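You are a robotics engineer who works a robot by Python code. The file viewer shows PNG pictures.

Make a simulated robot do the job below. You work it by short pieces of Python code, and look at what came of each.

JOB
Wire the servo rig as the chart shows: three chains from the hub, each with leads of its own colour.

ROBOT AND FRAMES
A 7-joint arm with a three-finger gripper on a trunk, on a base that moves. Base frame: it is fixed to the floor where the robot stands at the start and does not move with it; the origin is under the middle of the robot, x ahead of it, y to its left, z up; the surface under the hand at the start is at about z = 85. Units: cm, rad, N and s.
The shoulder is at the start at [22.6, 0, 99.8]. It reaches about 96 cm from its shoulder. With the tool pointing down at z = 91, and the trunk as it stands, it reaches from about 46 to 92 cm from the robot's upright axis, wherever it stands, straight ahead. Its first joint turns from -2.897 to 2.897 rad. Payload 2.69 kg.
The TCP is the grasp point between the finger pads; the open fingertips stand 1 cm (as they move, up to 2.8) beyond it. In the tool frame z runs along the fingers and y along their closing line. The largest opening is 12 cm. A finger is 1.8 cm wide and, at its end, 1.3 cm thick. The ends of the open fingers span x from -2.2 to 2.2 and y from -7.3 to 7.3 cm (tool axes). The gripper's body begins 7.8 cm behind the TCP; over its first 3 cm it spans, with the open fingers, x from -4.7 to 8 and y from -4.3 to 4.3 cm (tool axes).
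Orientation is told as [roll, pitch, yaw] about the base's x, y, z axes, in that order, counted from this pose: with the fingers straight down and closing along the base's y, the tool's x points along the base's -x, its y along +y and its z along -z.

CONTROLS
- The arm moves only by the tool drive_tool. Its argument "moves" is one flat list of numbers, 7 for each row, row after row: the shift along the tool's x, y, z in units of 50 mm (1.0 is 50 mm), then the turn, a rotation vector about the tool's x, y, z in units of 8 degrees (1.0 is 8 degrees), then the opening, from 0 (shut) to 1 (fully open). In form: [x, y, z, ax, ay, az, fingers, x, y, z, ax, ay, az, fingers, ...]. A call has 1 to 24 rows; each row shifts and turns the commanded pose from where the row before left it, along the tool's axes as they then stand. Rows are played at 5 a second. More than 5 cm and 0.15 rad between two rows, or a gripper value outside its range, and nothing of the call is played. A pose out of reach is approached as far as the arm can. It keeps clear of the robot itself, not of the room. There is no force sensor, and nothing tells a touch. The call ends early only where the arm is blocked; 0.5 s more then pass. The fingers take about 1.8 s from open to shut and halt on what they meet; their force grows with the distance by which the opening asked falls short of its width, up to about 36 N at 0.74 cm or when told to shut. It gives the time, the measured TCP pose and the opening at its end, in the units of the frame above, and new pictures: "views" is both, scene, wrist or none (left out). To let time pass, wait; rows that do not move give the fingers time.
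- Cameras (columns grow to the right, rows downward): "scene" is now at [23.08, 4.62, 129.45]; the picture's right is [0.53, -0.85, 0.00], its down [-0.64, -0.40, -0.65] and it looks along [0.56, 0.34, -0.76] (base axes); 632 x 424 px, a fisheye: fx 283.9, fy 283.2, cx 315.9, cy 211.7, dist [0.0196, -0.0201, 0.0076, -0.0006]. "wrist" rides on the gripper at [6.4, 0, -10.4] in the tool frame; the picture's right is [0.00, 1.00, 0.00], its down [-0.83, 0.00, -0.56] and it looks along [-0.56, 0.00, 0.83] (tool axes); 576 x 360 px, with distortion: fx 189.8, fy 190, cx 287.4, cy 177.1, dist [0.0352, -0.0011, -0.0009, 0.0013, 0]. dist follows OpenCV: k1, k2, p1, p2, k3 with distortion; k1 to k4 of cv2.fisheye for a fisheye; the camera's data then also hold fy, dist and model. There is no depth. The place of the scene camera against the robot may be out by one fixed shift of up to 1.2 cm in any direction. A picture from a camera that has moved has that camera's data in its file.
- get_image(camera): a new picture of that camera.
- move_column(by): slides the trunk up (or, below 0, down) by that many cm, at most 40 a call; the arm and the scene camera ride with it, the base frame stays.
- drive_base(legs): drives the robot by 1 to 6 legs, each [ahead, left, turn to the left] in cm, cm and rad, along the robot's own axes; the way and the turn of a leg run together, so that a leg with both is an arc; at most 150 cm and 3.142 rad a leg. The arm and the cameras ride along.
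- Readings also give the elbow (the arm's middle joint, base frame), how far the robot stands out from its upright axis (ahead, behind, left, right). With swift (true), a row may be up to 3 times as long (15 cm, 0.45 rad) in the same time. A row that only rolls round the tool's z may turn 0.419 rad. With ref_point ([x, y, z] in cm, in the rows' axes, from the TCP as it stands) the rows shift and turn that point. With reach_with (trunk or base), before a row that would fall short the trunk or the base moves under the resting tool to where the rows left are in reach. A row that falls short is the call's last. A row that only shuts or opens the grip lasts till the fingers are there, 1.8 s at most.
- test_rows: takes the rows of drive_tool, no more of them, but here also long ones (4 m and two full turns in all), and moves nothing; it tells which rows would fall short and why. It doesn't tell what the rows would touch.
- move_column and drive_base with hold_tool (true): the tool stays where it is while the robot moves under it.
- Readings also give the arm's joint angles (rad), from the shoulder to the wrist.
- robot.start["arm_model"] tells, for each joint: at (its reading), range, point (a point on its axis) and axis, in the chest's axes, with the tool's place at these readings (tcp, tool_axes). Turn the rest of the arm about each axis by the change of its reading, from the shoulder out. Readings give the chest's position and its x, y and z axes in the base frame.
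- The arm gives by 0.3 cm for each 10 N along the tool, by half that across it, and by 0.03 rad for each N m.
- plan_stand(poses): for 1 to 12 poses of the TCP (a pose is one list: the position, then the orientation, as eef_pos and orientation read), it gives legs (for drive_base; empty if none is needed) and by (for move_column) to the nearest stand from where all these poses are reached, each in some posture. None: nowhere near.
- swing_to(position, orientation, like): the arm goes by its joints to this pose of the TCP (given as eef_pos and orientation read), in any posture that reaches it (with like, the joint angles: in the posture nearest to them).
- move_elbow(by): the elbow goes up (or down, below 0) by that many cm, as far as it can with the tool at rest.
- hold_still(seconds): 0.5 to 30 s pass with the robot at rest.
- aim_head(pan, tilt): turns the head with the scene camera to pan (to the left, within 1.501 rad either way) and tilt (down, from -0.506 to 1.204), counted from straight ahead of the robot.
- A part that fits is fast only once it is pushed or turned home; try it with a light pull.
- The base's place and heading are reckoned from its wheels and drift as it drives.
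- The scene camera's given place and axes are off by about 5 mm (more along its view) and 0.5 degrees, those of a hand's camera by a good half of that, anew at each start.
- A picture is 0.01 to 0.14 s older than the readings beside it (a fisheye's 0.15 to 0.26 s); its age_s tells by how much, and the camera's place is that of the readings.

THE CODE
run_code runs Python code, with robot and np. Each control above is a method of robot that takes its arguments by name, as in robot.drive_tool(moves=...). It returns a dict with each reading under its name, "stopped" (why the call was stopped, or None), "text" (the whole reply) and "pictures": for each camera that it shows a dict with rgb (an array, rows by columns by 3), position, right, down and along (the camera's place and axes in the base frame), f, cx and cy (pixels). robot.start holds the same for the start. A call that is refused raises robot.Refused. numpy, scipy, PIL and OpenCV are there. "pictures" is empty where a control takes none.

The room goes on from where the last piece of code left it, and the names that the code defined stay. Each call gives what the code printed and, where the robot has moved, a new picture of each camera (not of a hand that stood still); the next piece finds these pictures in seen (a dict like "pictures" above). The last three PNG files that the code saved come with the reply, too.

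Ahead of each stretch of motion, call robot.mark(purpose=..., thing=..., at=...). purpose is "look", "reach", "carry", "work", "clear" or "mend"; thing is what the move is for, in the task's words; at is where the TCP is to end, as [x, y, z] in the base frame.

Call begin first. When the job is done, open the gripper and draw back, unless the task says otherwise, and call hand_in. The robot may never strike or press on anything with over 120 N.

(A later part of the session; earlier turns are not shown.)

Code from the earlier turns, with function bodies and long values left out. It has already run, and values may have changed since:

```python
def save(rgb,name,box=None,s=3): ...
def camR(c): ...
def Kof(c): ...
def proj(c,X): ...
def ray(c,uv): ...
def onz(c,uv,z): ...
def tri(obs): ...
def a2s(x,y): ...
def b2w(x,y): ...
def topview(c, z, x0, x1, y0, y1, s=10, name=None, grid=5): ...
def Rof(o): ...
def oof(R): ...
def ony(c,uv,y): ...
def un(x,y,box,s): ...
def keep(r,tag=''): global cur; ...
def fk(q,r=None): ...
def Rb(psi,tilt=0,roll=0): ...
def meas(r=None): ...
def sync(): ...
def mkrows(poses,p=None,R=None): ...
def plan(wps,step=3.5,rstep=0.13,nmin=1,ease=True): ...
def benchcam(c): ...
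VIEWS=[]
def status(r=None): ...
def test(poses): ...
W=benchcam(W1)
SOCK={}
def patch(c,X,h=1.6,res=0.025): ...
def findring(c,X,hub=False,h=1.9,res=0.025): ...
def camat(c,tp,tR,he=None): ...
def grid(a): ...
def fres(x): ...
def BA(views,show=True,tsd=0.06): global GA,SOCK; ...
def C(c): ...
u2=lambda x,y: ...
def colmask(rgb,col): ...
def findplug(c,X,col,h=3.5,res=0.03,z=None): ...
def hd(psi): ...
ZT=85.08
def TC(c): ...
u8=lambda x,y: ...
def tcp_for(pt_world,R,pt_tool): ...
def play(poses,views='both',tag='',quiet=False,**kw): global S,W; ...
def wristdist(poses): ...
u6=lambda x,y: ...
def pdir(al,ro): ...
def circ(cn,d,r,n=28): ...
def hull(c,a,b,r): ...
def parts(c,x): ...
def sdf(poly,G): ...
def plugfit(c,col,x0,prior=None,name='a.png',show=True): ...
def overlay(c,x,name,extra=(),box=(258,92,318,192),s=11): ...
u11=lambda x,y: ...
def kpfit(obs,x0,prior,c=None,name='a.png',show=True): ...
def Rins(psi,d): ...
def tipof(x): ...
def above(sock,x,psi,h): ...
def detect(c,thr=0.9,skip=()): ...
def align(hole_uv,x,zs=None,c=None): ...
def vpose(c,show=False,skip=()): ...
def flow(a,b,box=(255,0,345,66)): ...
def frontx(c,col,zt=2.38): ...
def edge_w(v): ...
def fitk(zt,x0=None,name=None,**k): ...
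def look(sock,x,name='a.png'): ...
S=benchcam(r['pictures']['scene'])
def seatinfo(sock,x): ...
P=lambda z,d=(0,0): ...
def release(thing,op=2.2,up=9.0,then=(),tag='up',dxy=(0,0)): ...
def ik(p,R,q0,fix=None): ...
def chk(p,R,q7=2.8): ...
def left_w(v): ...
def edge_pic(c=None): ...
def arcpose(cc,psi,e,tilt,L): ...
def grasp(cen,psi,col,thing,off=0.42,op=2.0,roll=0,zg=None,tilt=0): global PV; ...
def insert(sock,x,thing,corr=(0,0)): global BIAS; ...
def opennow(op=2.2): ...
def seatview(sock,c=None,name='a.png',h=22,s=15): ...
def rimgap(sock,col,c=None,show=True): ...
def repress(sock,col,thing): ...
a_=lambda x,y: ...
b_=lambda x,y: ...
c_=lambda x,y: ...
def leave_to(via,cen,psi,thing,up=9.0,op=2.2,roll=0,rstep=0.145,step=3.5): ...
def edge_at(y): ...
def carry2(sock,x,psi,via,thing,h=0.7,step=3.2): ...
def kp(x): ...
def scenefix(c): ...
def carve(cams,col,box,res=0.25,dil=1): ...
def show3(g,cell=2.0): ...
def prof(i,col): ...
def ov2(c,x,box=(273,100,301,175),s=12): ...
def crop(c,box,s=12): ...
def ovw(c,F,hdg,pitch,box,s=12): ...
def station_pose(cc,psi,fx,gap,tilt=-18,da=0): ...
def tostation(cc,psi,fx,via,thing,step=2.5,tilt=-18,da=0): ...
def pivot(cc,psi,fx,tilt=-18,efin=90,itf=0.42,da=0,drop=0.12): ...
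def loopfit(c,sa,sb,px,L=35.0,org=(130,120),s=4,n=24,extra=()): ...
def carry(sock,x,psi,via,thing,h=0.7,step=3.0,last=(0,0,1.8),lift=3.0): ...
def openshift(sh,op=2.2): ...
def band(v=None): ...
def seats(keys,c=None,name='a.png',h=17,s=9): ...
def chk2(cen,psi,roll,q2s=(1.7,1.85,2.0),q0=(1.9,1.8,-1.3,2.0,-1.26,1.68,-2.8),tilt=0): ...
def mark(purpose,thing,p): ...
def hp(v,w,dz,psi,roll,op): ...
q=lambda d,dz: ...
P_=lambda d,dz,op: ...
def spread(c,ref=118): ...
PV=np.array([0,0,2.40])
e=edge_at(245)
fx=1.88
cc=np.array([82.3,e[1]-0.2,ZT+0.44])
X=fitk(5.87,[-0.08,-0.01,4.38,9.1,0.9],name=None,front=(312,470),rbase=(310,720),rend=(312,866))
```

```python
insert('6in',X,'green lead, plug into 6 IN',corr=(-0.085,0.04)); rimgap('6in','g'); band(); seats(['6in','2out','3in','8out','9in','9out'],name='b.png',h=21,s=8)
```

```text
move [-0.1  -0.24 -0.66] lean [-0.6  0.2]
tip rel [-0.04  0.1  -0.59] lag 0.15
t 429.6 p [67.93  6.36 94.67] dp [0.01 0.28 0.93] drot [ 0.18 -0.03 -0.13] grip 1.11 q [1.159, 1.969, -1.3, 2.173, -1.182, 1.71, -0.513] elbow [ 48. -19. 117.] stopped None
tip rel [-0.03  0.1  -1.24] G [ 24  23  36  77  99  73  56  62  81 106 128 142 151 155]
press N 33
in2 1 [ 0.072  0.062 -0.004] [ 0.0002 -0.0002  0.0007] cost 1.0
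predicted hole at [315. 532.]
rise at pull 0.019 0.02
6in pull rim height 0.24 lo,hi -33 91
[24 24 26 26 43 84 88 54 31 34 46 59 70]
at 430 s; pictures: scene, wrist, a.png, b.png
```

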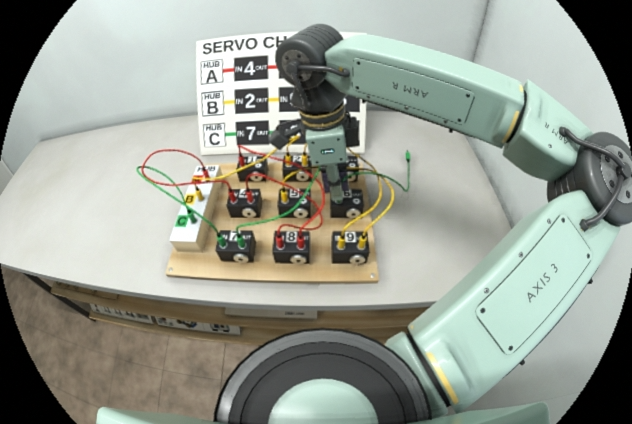

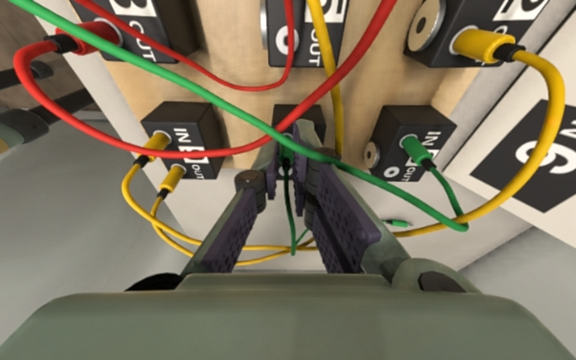

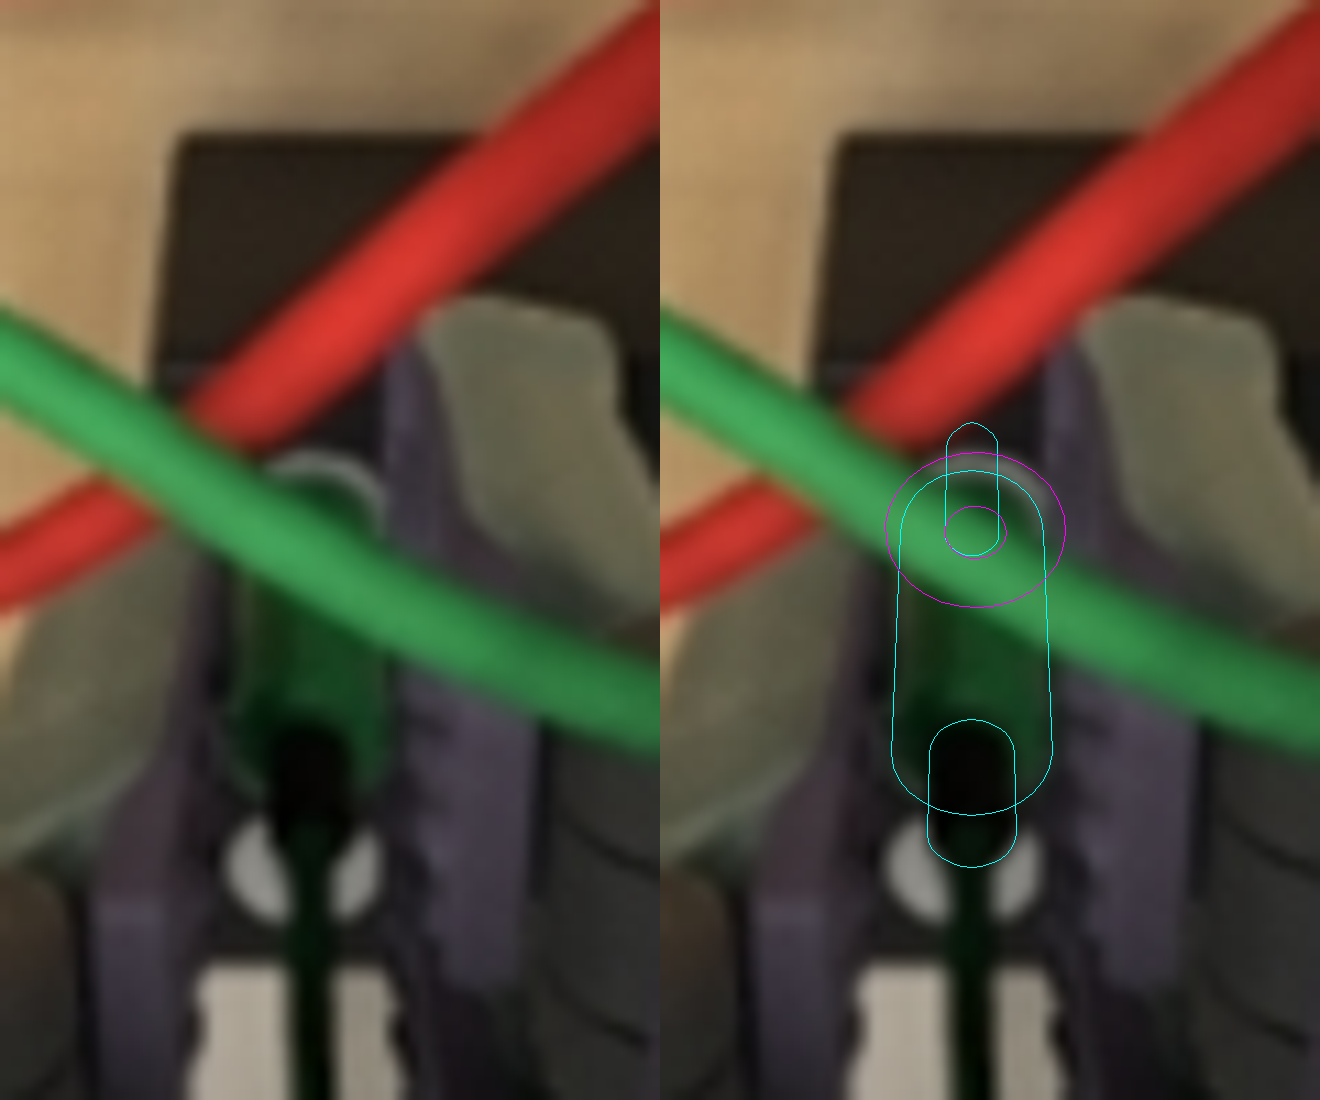

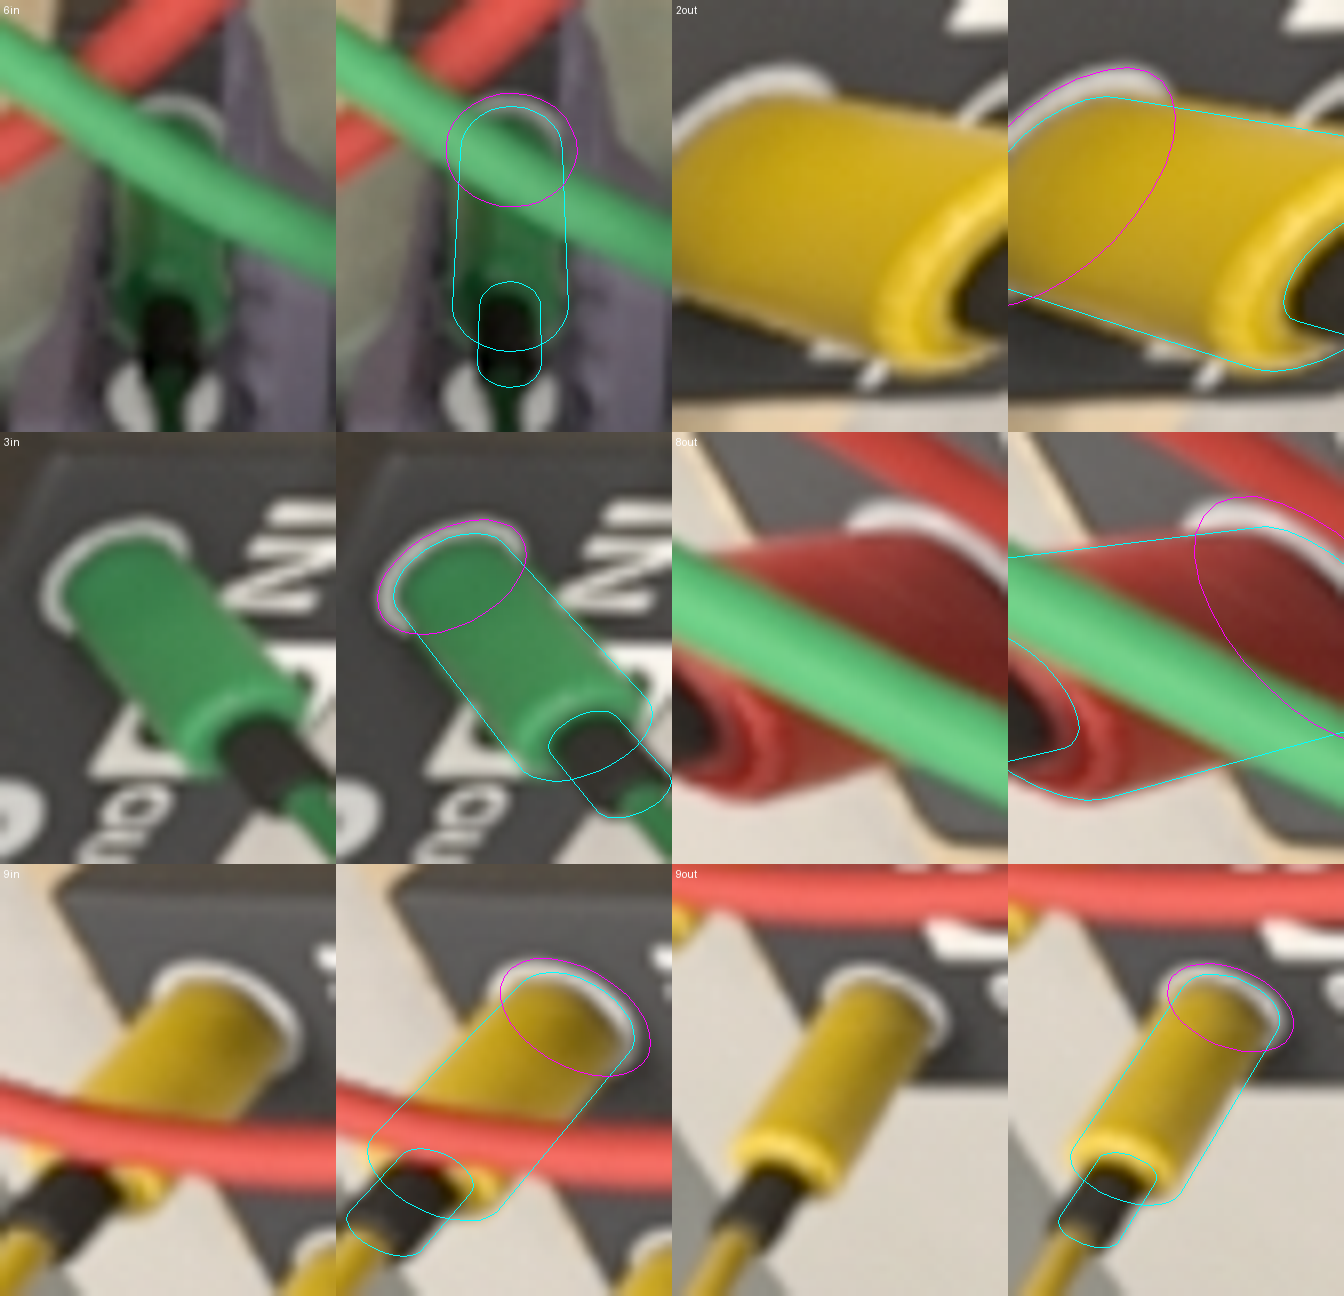

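```python
print(SOCK)
print(meas())
```

```text
{'1in': array([78.11120157, 25.39929903, 90.08916759]), '1out': array([78.0898926 , 22.00577901, 90.08916759]), '2in': array([78.04839805, 15.39764197, 90.08916759]), '2out': array([78.02708908, 12.00412195, 90.08916759]), '3in': array([77.98559452,  5.3959849 , 90.08916759]), '3out': array([77.96428555,  2.00246488, 90.08916759]), '4in': array([68.11778191, 25.46205083, 90.08916759]), '4out': array([68.09647294, 22.06853081, 90.08916759]), '5in': array([68.05497839, 15.46039376, 90.08916759]), '5out': array([68.03366942, 12.06687374, 90.08916759]), '6in': array([67.99217486,  5.4587367 , 90.08916759]), '6out': array([67.97086589,  2.06521668, 90.08916759]), '7in': array([58.12436225, 25.52480263, 90.08916759]), '7out': array([58.10305328, 22.13128261, 90.08916759]), '8in': array([58.06155872, 15.52314556, 90.08916759]), '8out': array([58.04024975, 12.12962554, 90.08916759]), '9in': array([57.9987552 ,  5.5214885 , 90.08916759]), '9out': array([57.97744623,  2.12796848, 90.08916759]), 'A': array([74.14087043, 32.41712068, 90.07194886]), 'B': array([68.65382415, 32.45157555, 90.07194886]), 'C': array([63.16677787, 32.48603043, 90.07194886])}
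(array([67.95664717,  6.29623735, 94.69      ]), array([[-0.00478842,  0.99998851, -0.00020265],
       [ 0.98640673,  0.00469009, -0.16425517],
       [-0.16425233, -0.00098642, -0.98641786]]))
at 430 s; pictures: none, as the robot has not moved
```

```python
r=robot.get_image(camera='scene'); S=benchcam(r['pictures']['scene'])
save(S['rgb'],'c.png',(150,60,520,340),3)
print(findplug(scenefix(S),(86,-13,85.62),'g'))
```

```text
(array([ 87.58540853, -14.21075488,  85.62      ]), np.float64(167.4041844974255), np.float64(2.981283478037876), np.float64(0.9777685024936306))
at 430 s; pictures: c.png
```

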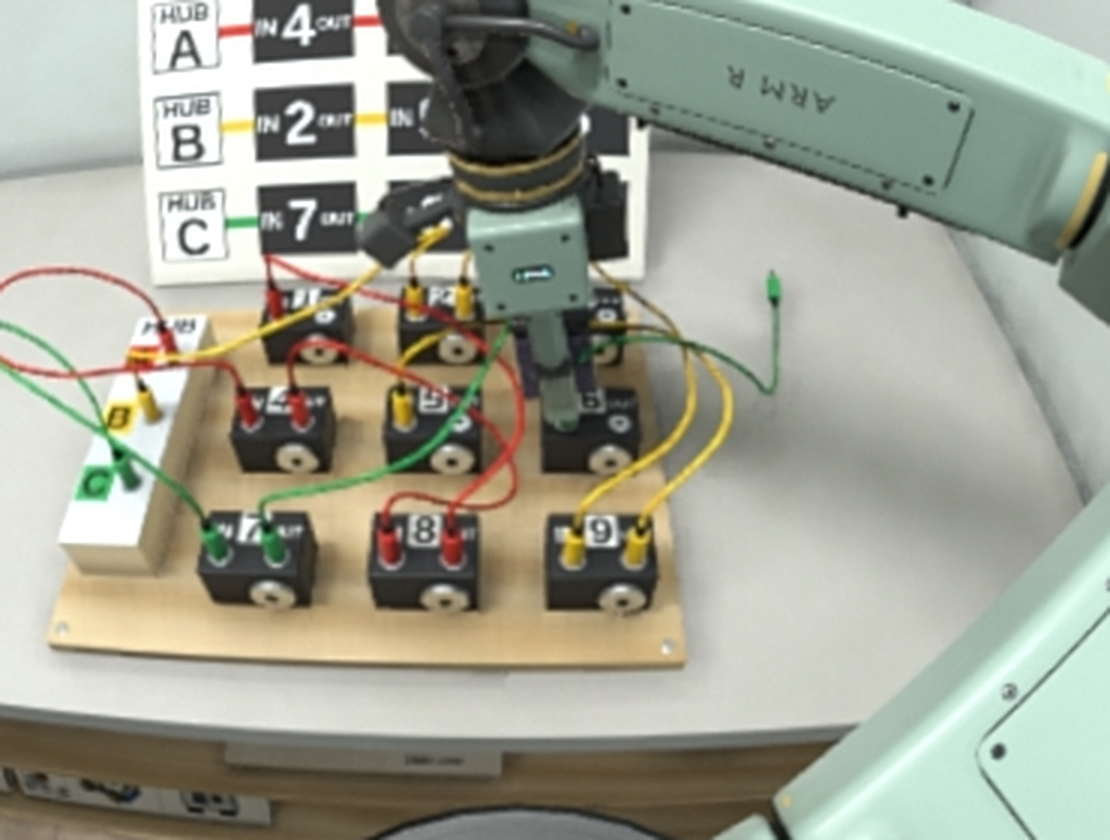

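```python
openshift(np.array([-0.3,-0.3,0.3]))
cen=np.array([87.59,-14.21,85.62])
leave_to([((67.8,5.3,104),90,-6),((70,1.5,107),70,-3),((78,-9,104),20,0)],cen,-12.6,'last green plug')
print(findplug(C(W),cen,'g'))
save(S['rgb'],'c.png',(150,60,520,340),3)
```

```text
21 (np.float64(40.5), np.float64(62.7))
t 436.4 p [ 87.33 -14.15  91.86] dp [ 0.15 -0.03 -0.14] drot [ 0.29  0.17 -0.2 ] grip 2.19 q [1.061, 1.89, -1.623, 1.285, -1.248, 1.607, 0.438] elbow [ 51. -19. 113.] stopped None
(array([ 86.73443406, -13.30613707,  85.62      ]), np.float64(168.98915699907053), np.float64(2.5831792603190666), np.float64(0.9798035818227008))
at 436 s; pictures: scene, wrist, a.png, c.png
```

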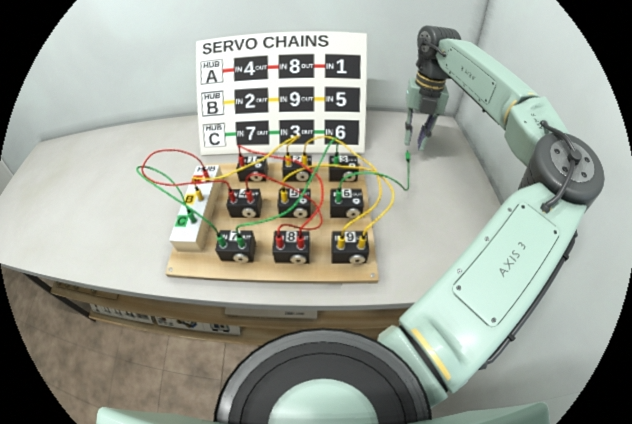

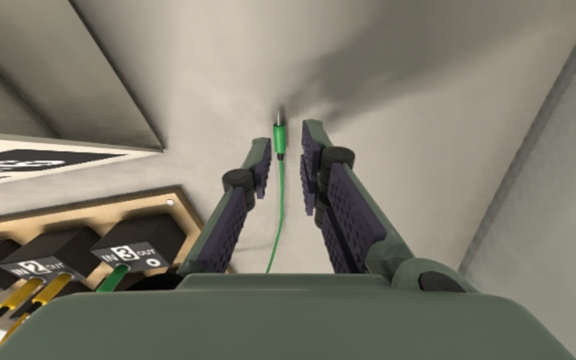

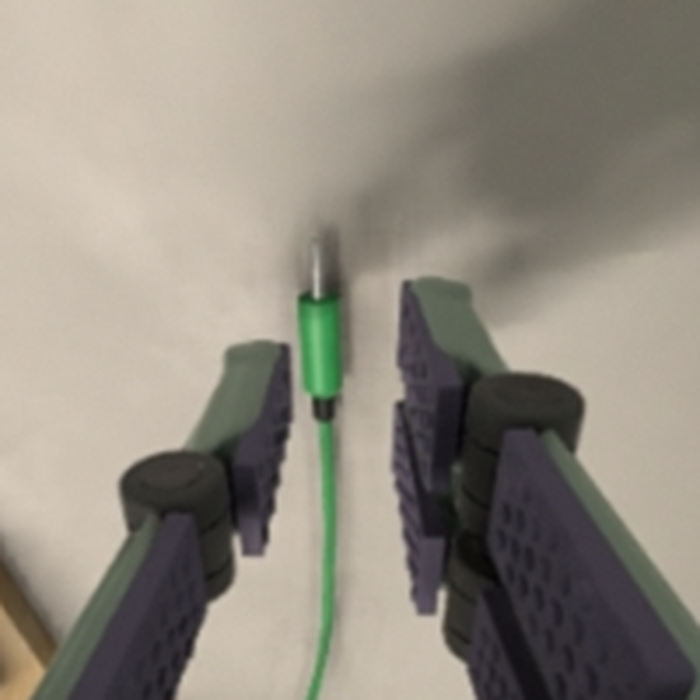

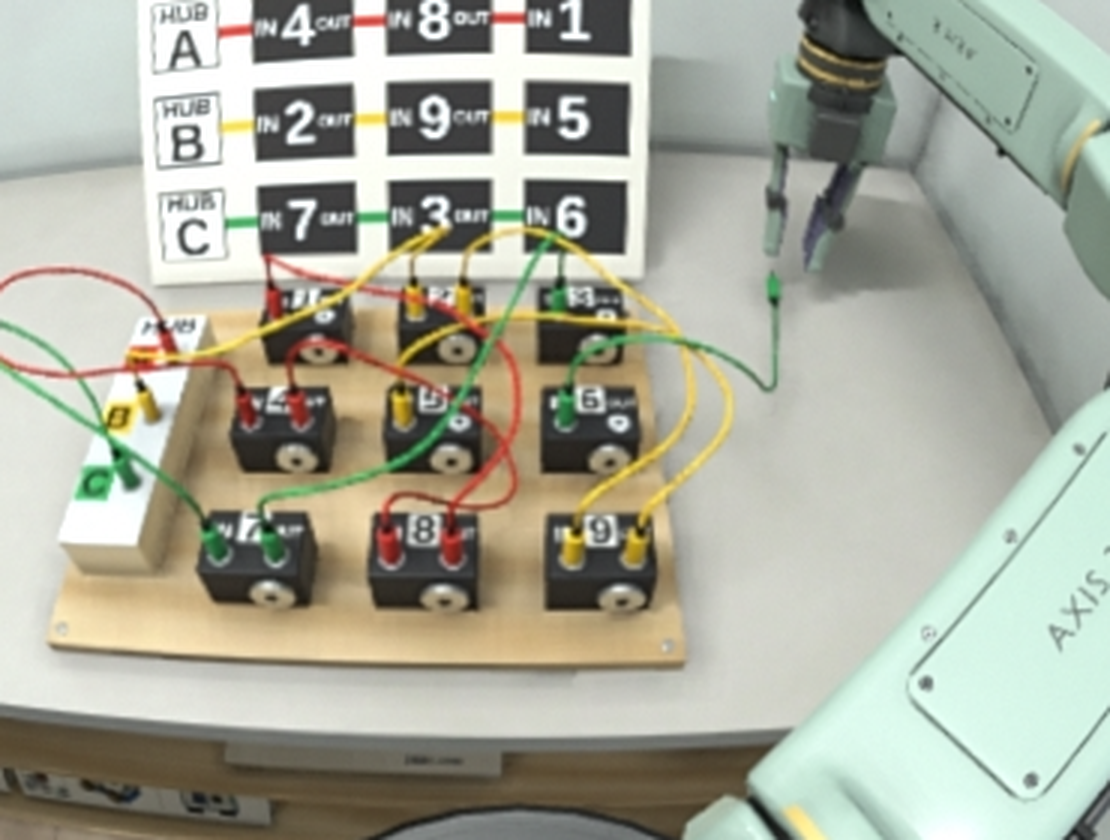

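```python
cen=np.array([86.734,-13.306,85.62])
fx=grasp(cen,-11.0,'g','last green plug',zg=88.0); print(PV)
```

```text
t 437.6 p [ 86.1  -13.24  88.19] dp [-0.22 -0.02  0.19] drot [-0.06 -0.06  0.08] grip 2.19 q [1.094, 1.854, -1.649, 1.388, -1.279, 1.548, 0.473] elbow [ 51. -20. 111.] stopped None
t 438.8 p [ 86.32 -13.27  88.06] dp [-0.16 -0.04  0.19] drot [-0.06 -0.06  0.08] grip 1.12 q [1.091, 1.85, -1.651, 1.384, -1.279, 1.548, 0.473] elbow [ 51. -20. 111.] stopped None
front x 1.89 TCP z 88.06
[0.   0.   2.42]
at 439 s; pictures: scene, wrist, a.png
```

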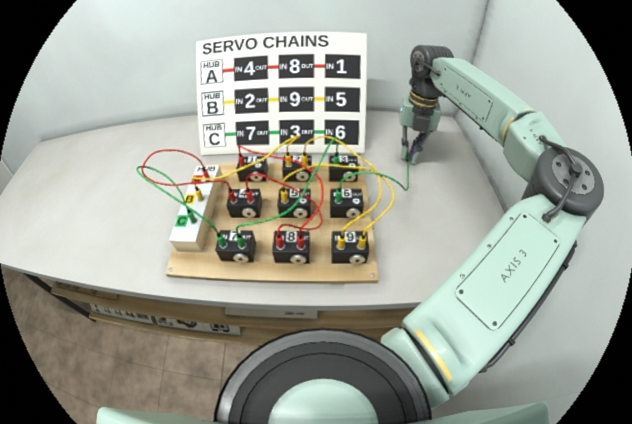

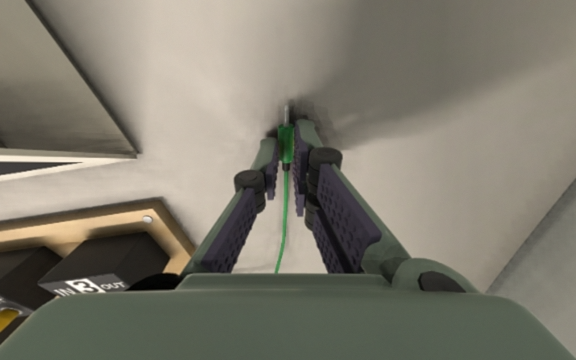

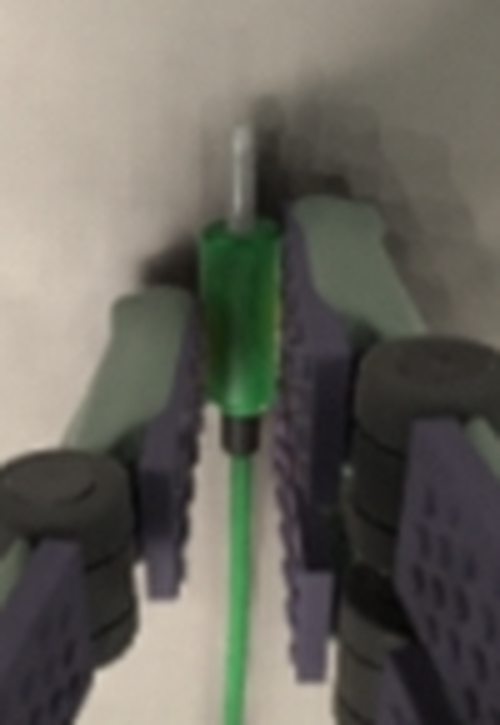

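```python
cc=np.array([82.3,-1.47,ZT+0.45])
tostation(cc,90,fx,[((86.4,-13.3,90.6),-11,0),((86.8,-12.0,93),28,0),((84,-8,92),72,-9)],'last green plug')
print(spread(W))
```

```text
19 (np.float64(52.0), np.float64(61.1))
t 443.0 p [82.23 -4.07 88.67] dp [-0.11  0.17 -0.13] drot [-0.09 -0.05 -0.1 ] grip 1.12 q [1.009, 1.902, -1.613, 1.742, -1.489, 1.684, -0.864] elbow [ 53. -18. 113.] stopped None
tip centre [82.19 -1.85 85.4 ] [82.3  -1.47 85.53] edge in picture [82.18  0.06 86.15]
-0.1
at 443 s; pictures: scene, wrist, b.png
```

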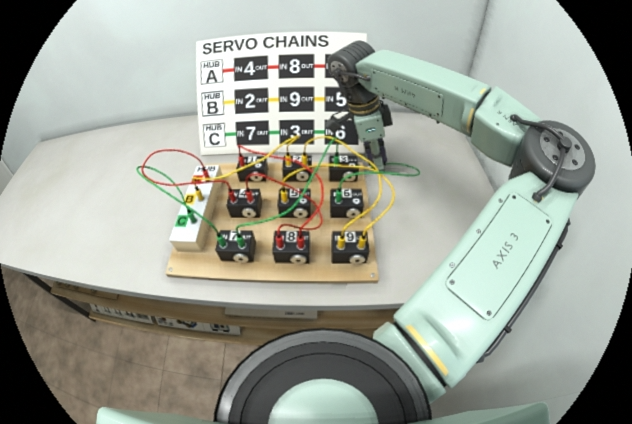

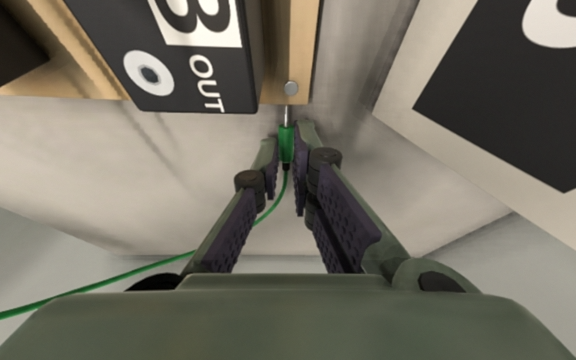

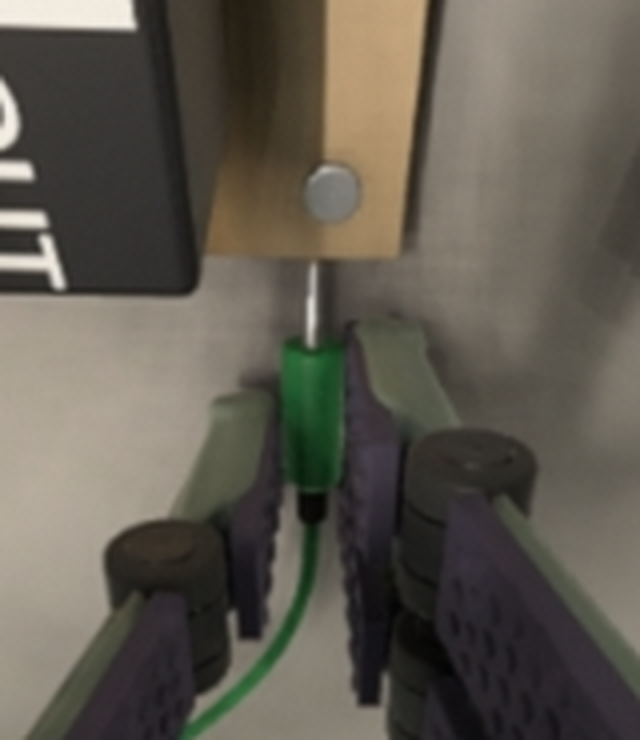

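```python
print(edge_at(258), edge_at(243))
```

```text
[82.196821   -1.30074235 86.15      ] [82.19576229 -1.06785221 86.15      ]
at 443 s; pictures: none, as the robot has not moved
```

```python
for i,v in enumerate(VIEWS):
    if v['tag'] in('st0','pv'): print(i,v['tag'],v['tp'].round(2),(v['tp']-v['cp']).round(2), 'psi',round(np.degrees(np.arctan2(v['tR'][1,0],v['tR'][0,0]))))
```

```text
6 st0 [54.53 -4.88 90.05] [ 0.19 -0.66  1.34] psi 114
7 st0 [54.23 -4.26 88.56] [-0.11 -0.05 -0.15] psi 90
23 st0 [63.7  -4.62 88.81] [ 0.06 -0.21  0.18] psi 90
24 pv [63.55 -1.41 90.67] [-0.05 -0.15 -0.12] psi 90
37 st0 [82.1  40.73 88.53] [-0.06 -0.19 -0.06] psi -90
38 pv [82.07 38.16 90.69] [-0.08  0.1   0.05] psi -90
39 st0 [82.24 40.68 88.71] [ 0.13 -0.04  0.  ] psi -90
40 pv [82.07 38.14 90.79] [-0.08  0.09  0.15] psi -90
48 st0 [82.   40.74 88.7 ] [-0.11  0.02 -0.09] psi -90
49 pv [82.26 38.06 90.81] [0.16 0.04 0.11] psi -90
61 st0 [54.97 40.96 88.57] [-0.03  0.13 -0.15] psi -93
62 pv [54.92 38.23 90.59] [ 0.02 -0.08 -0.03] psi -93
72 st0 [55.02 40.93 88.42] [ 0.02 -0.06 -0.22] psi -93
73 pv [54.82 38.3  90.61] [-0.08  0.21  0.06] psi -93
88 st0 [63.56 -4.26 88.74] [-0.08  0.01  0.02] psi 90
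89 pv [63.51 -1.29 90.76] [-0.04  0.07  0.04] psi 90
99 st0 [73.8  -3.75 88.81] [-0.04  0.16  0.1 ] psi 90
100 pv [73.89 -1.62 90.62] [ 0.09 -0.25  0.11] psi 90
109 st0 [74.19 -4.2  88.84] [-0.05  0.05  0.04] psi 90
110 pv [74.13 -1.59 90.7 ] [-0.07 -0.13 -0.1 ] psi 90
118 st0 [74.26 -4.35 88.77] [ 0.02 -0.13  0.03] psi 90
119 pv [74.2  -1.51 90.77] [-0.   -0.03  0.07] psi 90
128 st0 [74.08 -4.3  89.04] [-0.16 -0.04  0.17] psi 90
129 pv [74.15 -1.76 91.2 ] [ 0.   -0.13  0.32] psi 90
133 st0 [74.2  -4.45 88.65] [ 0.06 -0.05 -0.06] psi 90
134 pv [74.19 -1.39 91.01] [0.04 0.07 0.34] psi 90
146 st0 [82.38 -4.21 88.78] [0.04 0.02 0.14] psi 90
147 pv [82.28 -1.54 90.37] [-0.02 -0.07 -0.14] psi 90
156 st0 [74.22 -4.36 88.74] [-0.02 -0.05  0.01] psi 90
157 pv [74.23 -1.5  90.99] [0.03 0.02 0.29] psi 90
168 st0 [73.96 -4.13 88.49] [-0.28  0.1  -0.14] psi 90
169 pv [74.12 -1.56 90.42] [ 0.02 -0.19 -0.14] psi 90
178 st0 [82.61 -4.27 88.68] [ 0.27 -0.03 -0.09] psi 90
179 pv [82.18 -1.71 91.03] [-0.07 -0.26  0.29] psi 90
187 st0 [82.31 -4.22 88.69] [-0.03  0.05  0.02] psi 90
188 pv [82.3  -1.52 90.83] [ 0.05 -0.11  0.22] psi 90
196 st0 [82.44 -4.32 88.61] [ 0.1  -0.09 -0.16] psi 90
197 pv [82.18 -1.59 90.93] [-0.12 -0.07  0.2 ] psi 90
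205 st0 [82.23 -4.07 88.67] [-0.11  0.17 -0.13] psi 90
at 443 s; pictures: none, as the robot has not moved
```

```python
cc=np.array([82.3,-1.47,ZT+0.44]); zt=pivot(cc,90,fx,itf=0.38); overlay(W,[-0.08,-0.01,4.38,9.1,0.9],'a.png')
```

```text
t 445.6 p [82.51 -1.57 90.76] dp [ 0.21 -0.1  -0.  ] drot [-0.   -0.11 -0.05] grip 1.07 q [1.073, 1.82, -1.473, 1.672, -1.314, 1.642, -0.951] elbow [ 52. -20. 111.] stopped None
tip z in tool 5.65 tip x 0.1
at 446 s; pictures: scene, wrist, a.png
```

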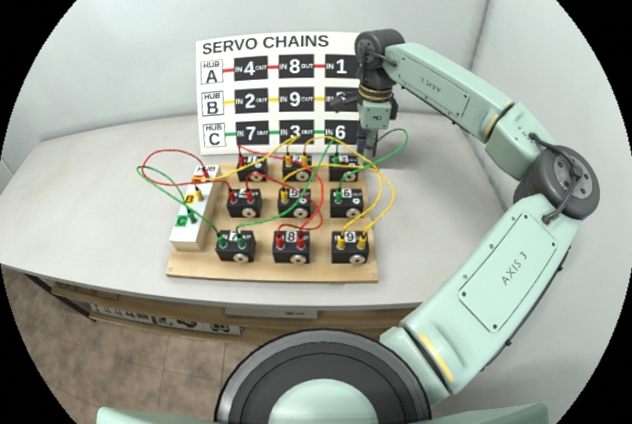

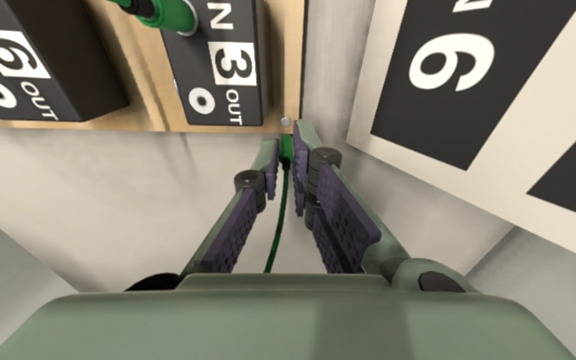

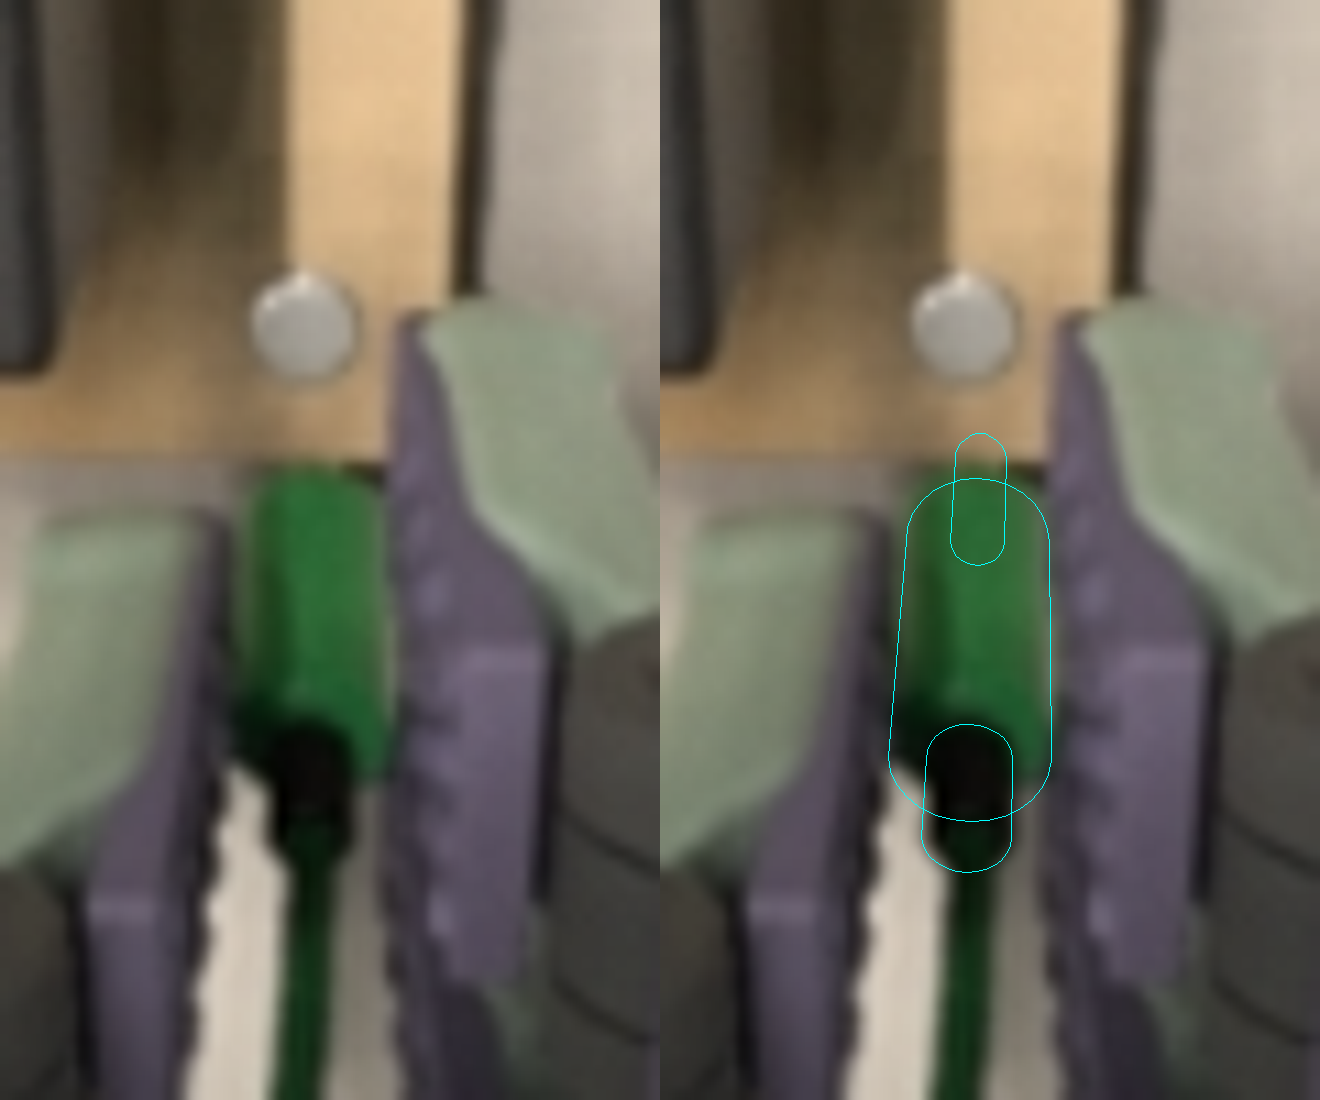

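```python
X=fitk(zt+0.05,[-0.08,-0.01,4.38,9.1,0.9],name='a.png',front=(312,468),rbase=(307,725),rend=(310,868)); print(X)
save(S['rgb'],'c.png',(260,100,420,260),6)
```

```text
front [ 0.02 -0.05  4.34] alpha,rho [10.4 -0.1] sd [0.04 0.03 0.08 0.96 0.6 ] tip [ 0.27 -0.05  5.71] rear [-0.46 -0.05  1.78] res [-0.1  0.1  0.6 -0.8 -0.4  0.8  0.2]
[ 0.01627066 -0.0531565   4.33755226 10.44752598 -0.05355928]
at 446 s; pictures: a.png, c.png
```

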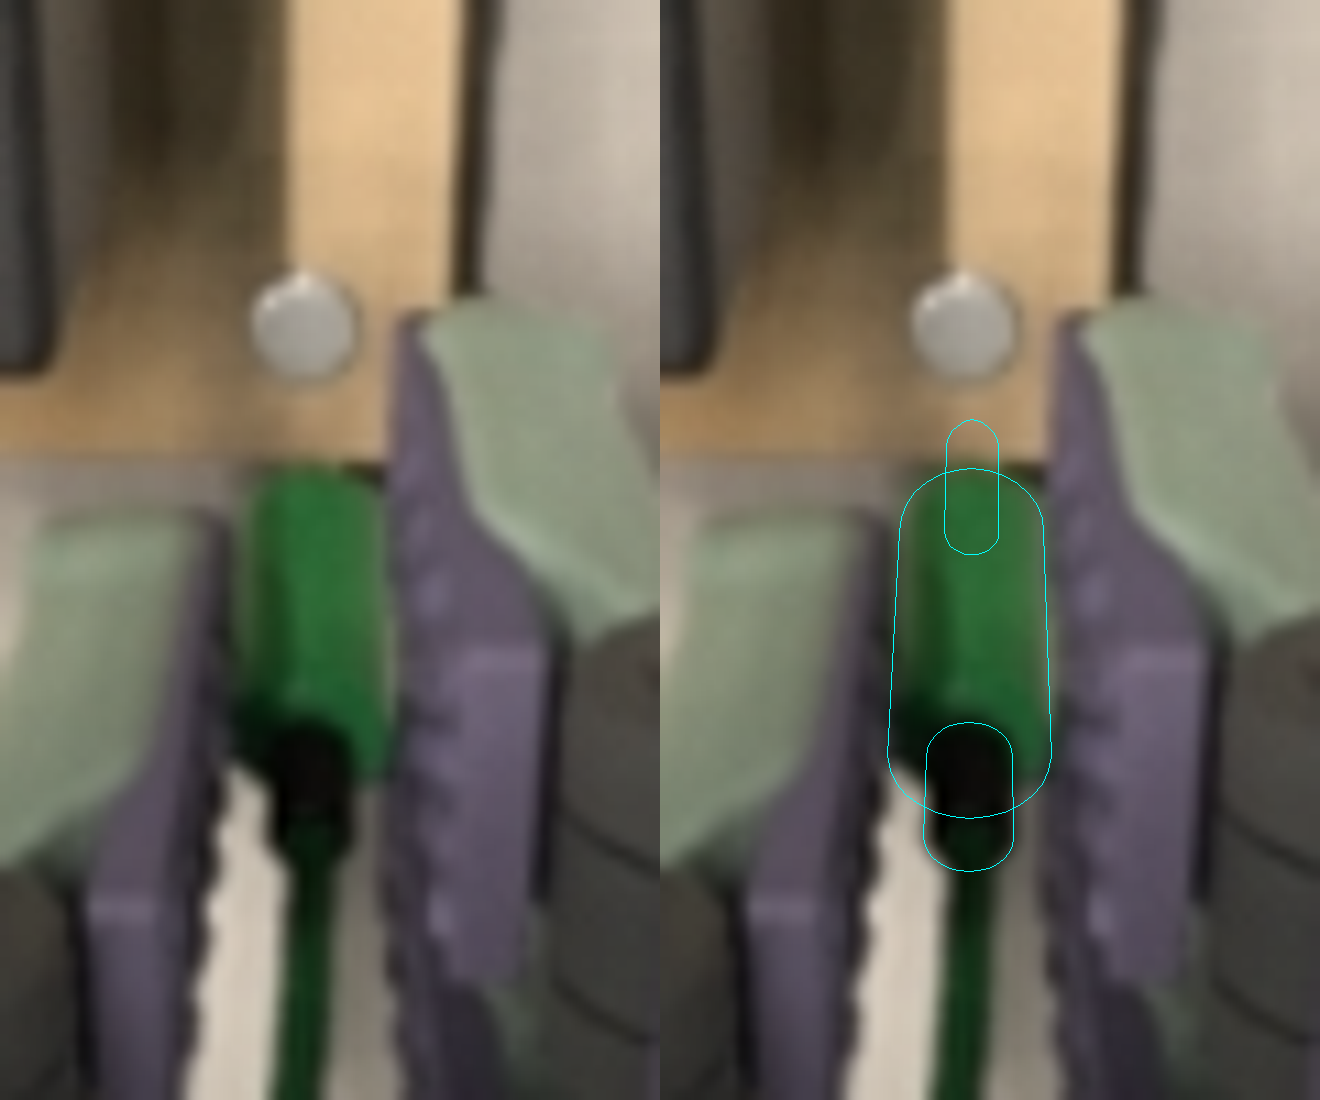

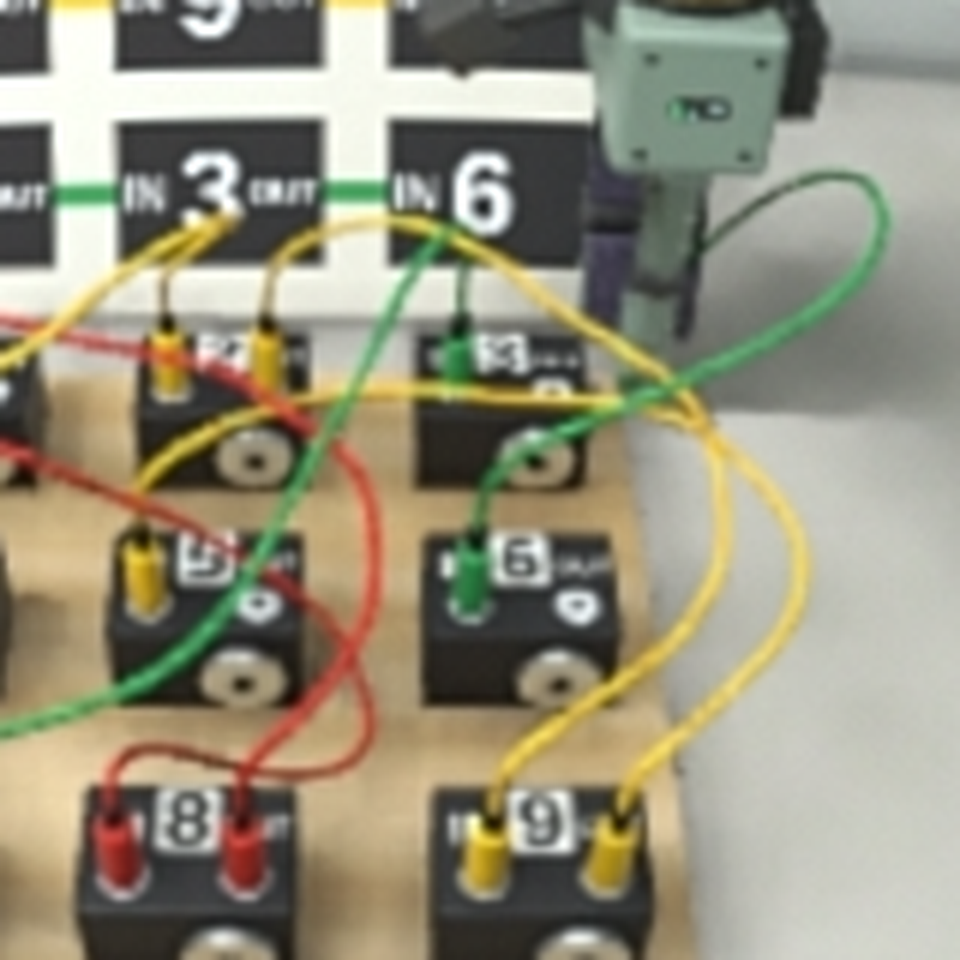

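```python
carry('3out',X,90,[((81.8,-1.2,96.9),90,-5)],'last green plug to servo 3 OUT',last=(1.7,-1.0,0.9),step=2.5)
save(S['rgb'],'c.png',(260,100,420,260),6)
```

```text
(np.float64(49.8), np.float64(54.5)) 7
t 447.4 p [77.92  2.82 96.46] dp [-0.09  0.04  0.  ] drot [-0.07  0.08 -0.05] grip 1.07 q [1.04, 1.983, -1.41, 1.826, -1.257, 1.742, -0.757] elbow [ 51. -17. 117.] stopped None
predicted hole at [323. 391.]
at 447 s; pictures: scene, wrist, a.png, c.png
```

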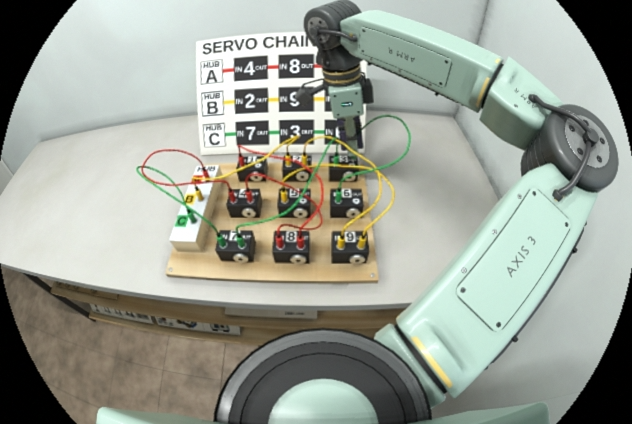

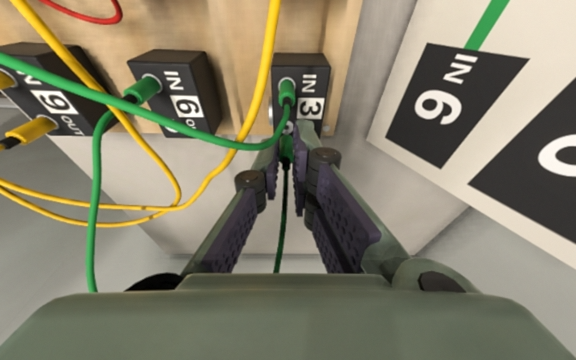

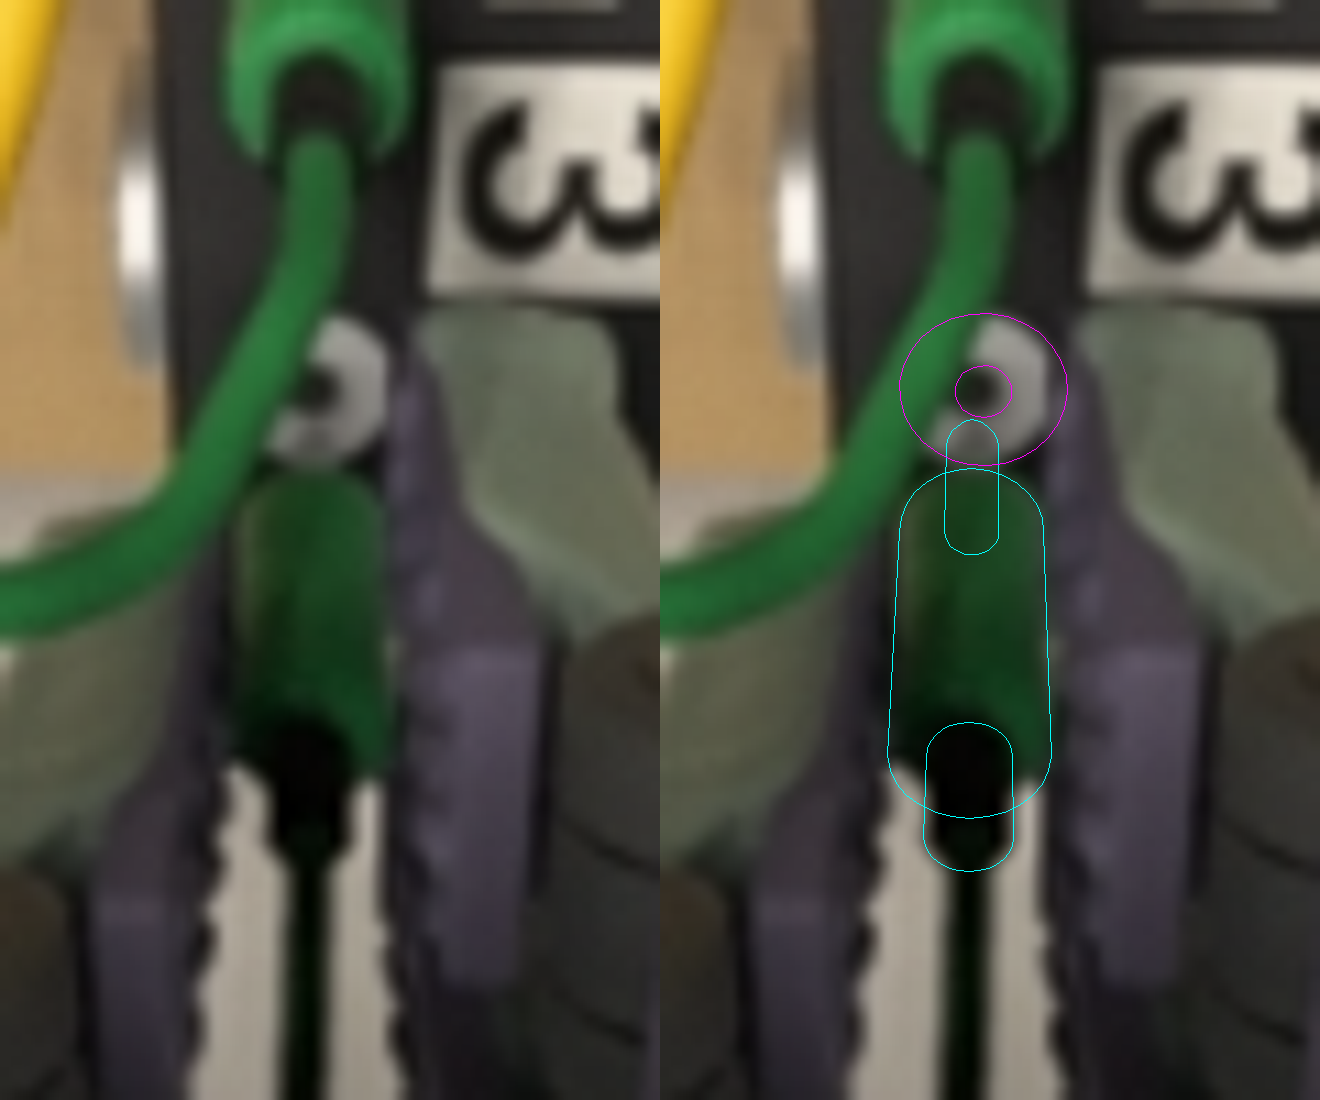

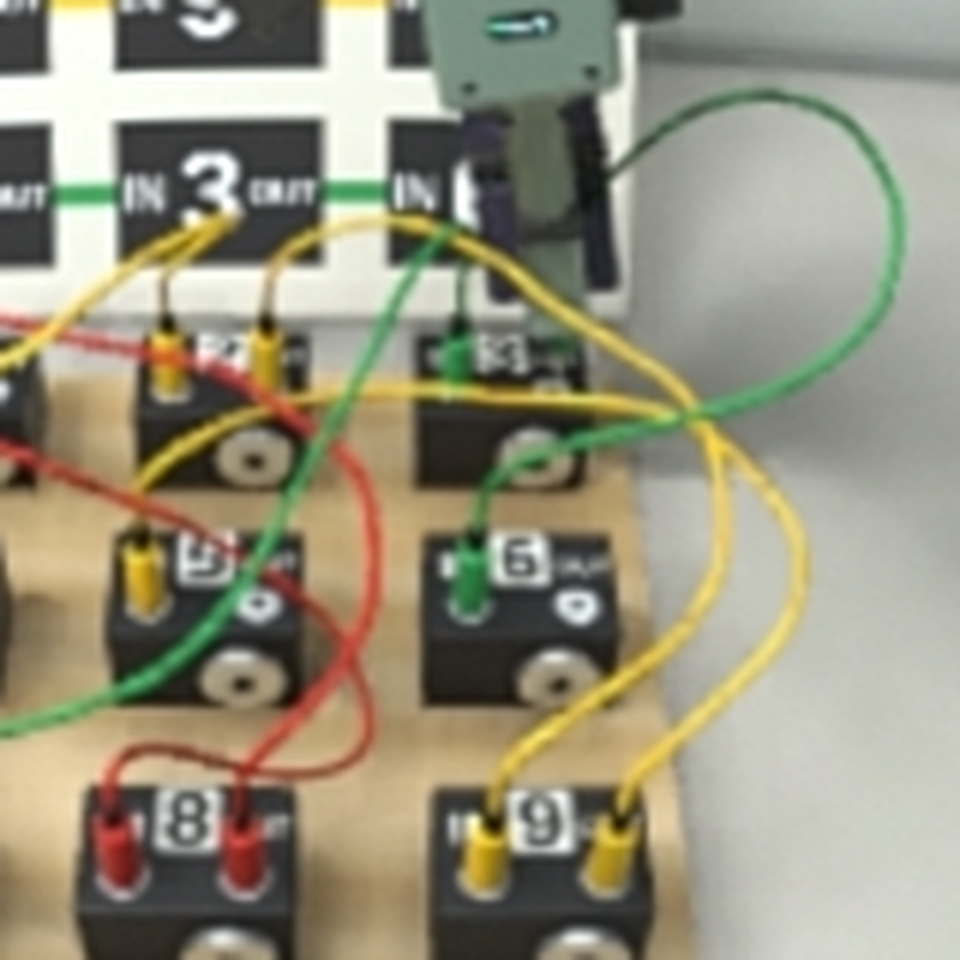

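```python
insert('3out',X,'last green plug into servo 3 OUT',corr=(-0.075,0.0))
```

```text
move [ 0.01 -0.05 -0.7 ] lean [0.1 0.1]
tip rel [-0.01  0.02 -0.4 ] lag 0.35
t 449.4 p [77.91  2.87 94.59] dp [-0.11  0.15  1.03] drot [-0.34  0.02  0.06] grip 1.07 q [1.042, 1.958, -1.44, 1.854, -1.29, 1.71, -0.742] elbow [ 51. -18. 116.] stopped None
tip rel [ 0.07  0.08 -1.23] G [ 98 100 104 107 109 108 108 108 106 104  99  94  86  81]
press N 34
in2 1 [ 0.137 -0.022 -0.066] [-0.     -0.0009  0.0002] cost 2.2
predicted hole at [303. 528.]
rise at pull 0.011 0.02
at 450 s; pictures: scene, wrist, a.png
```

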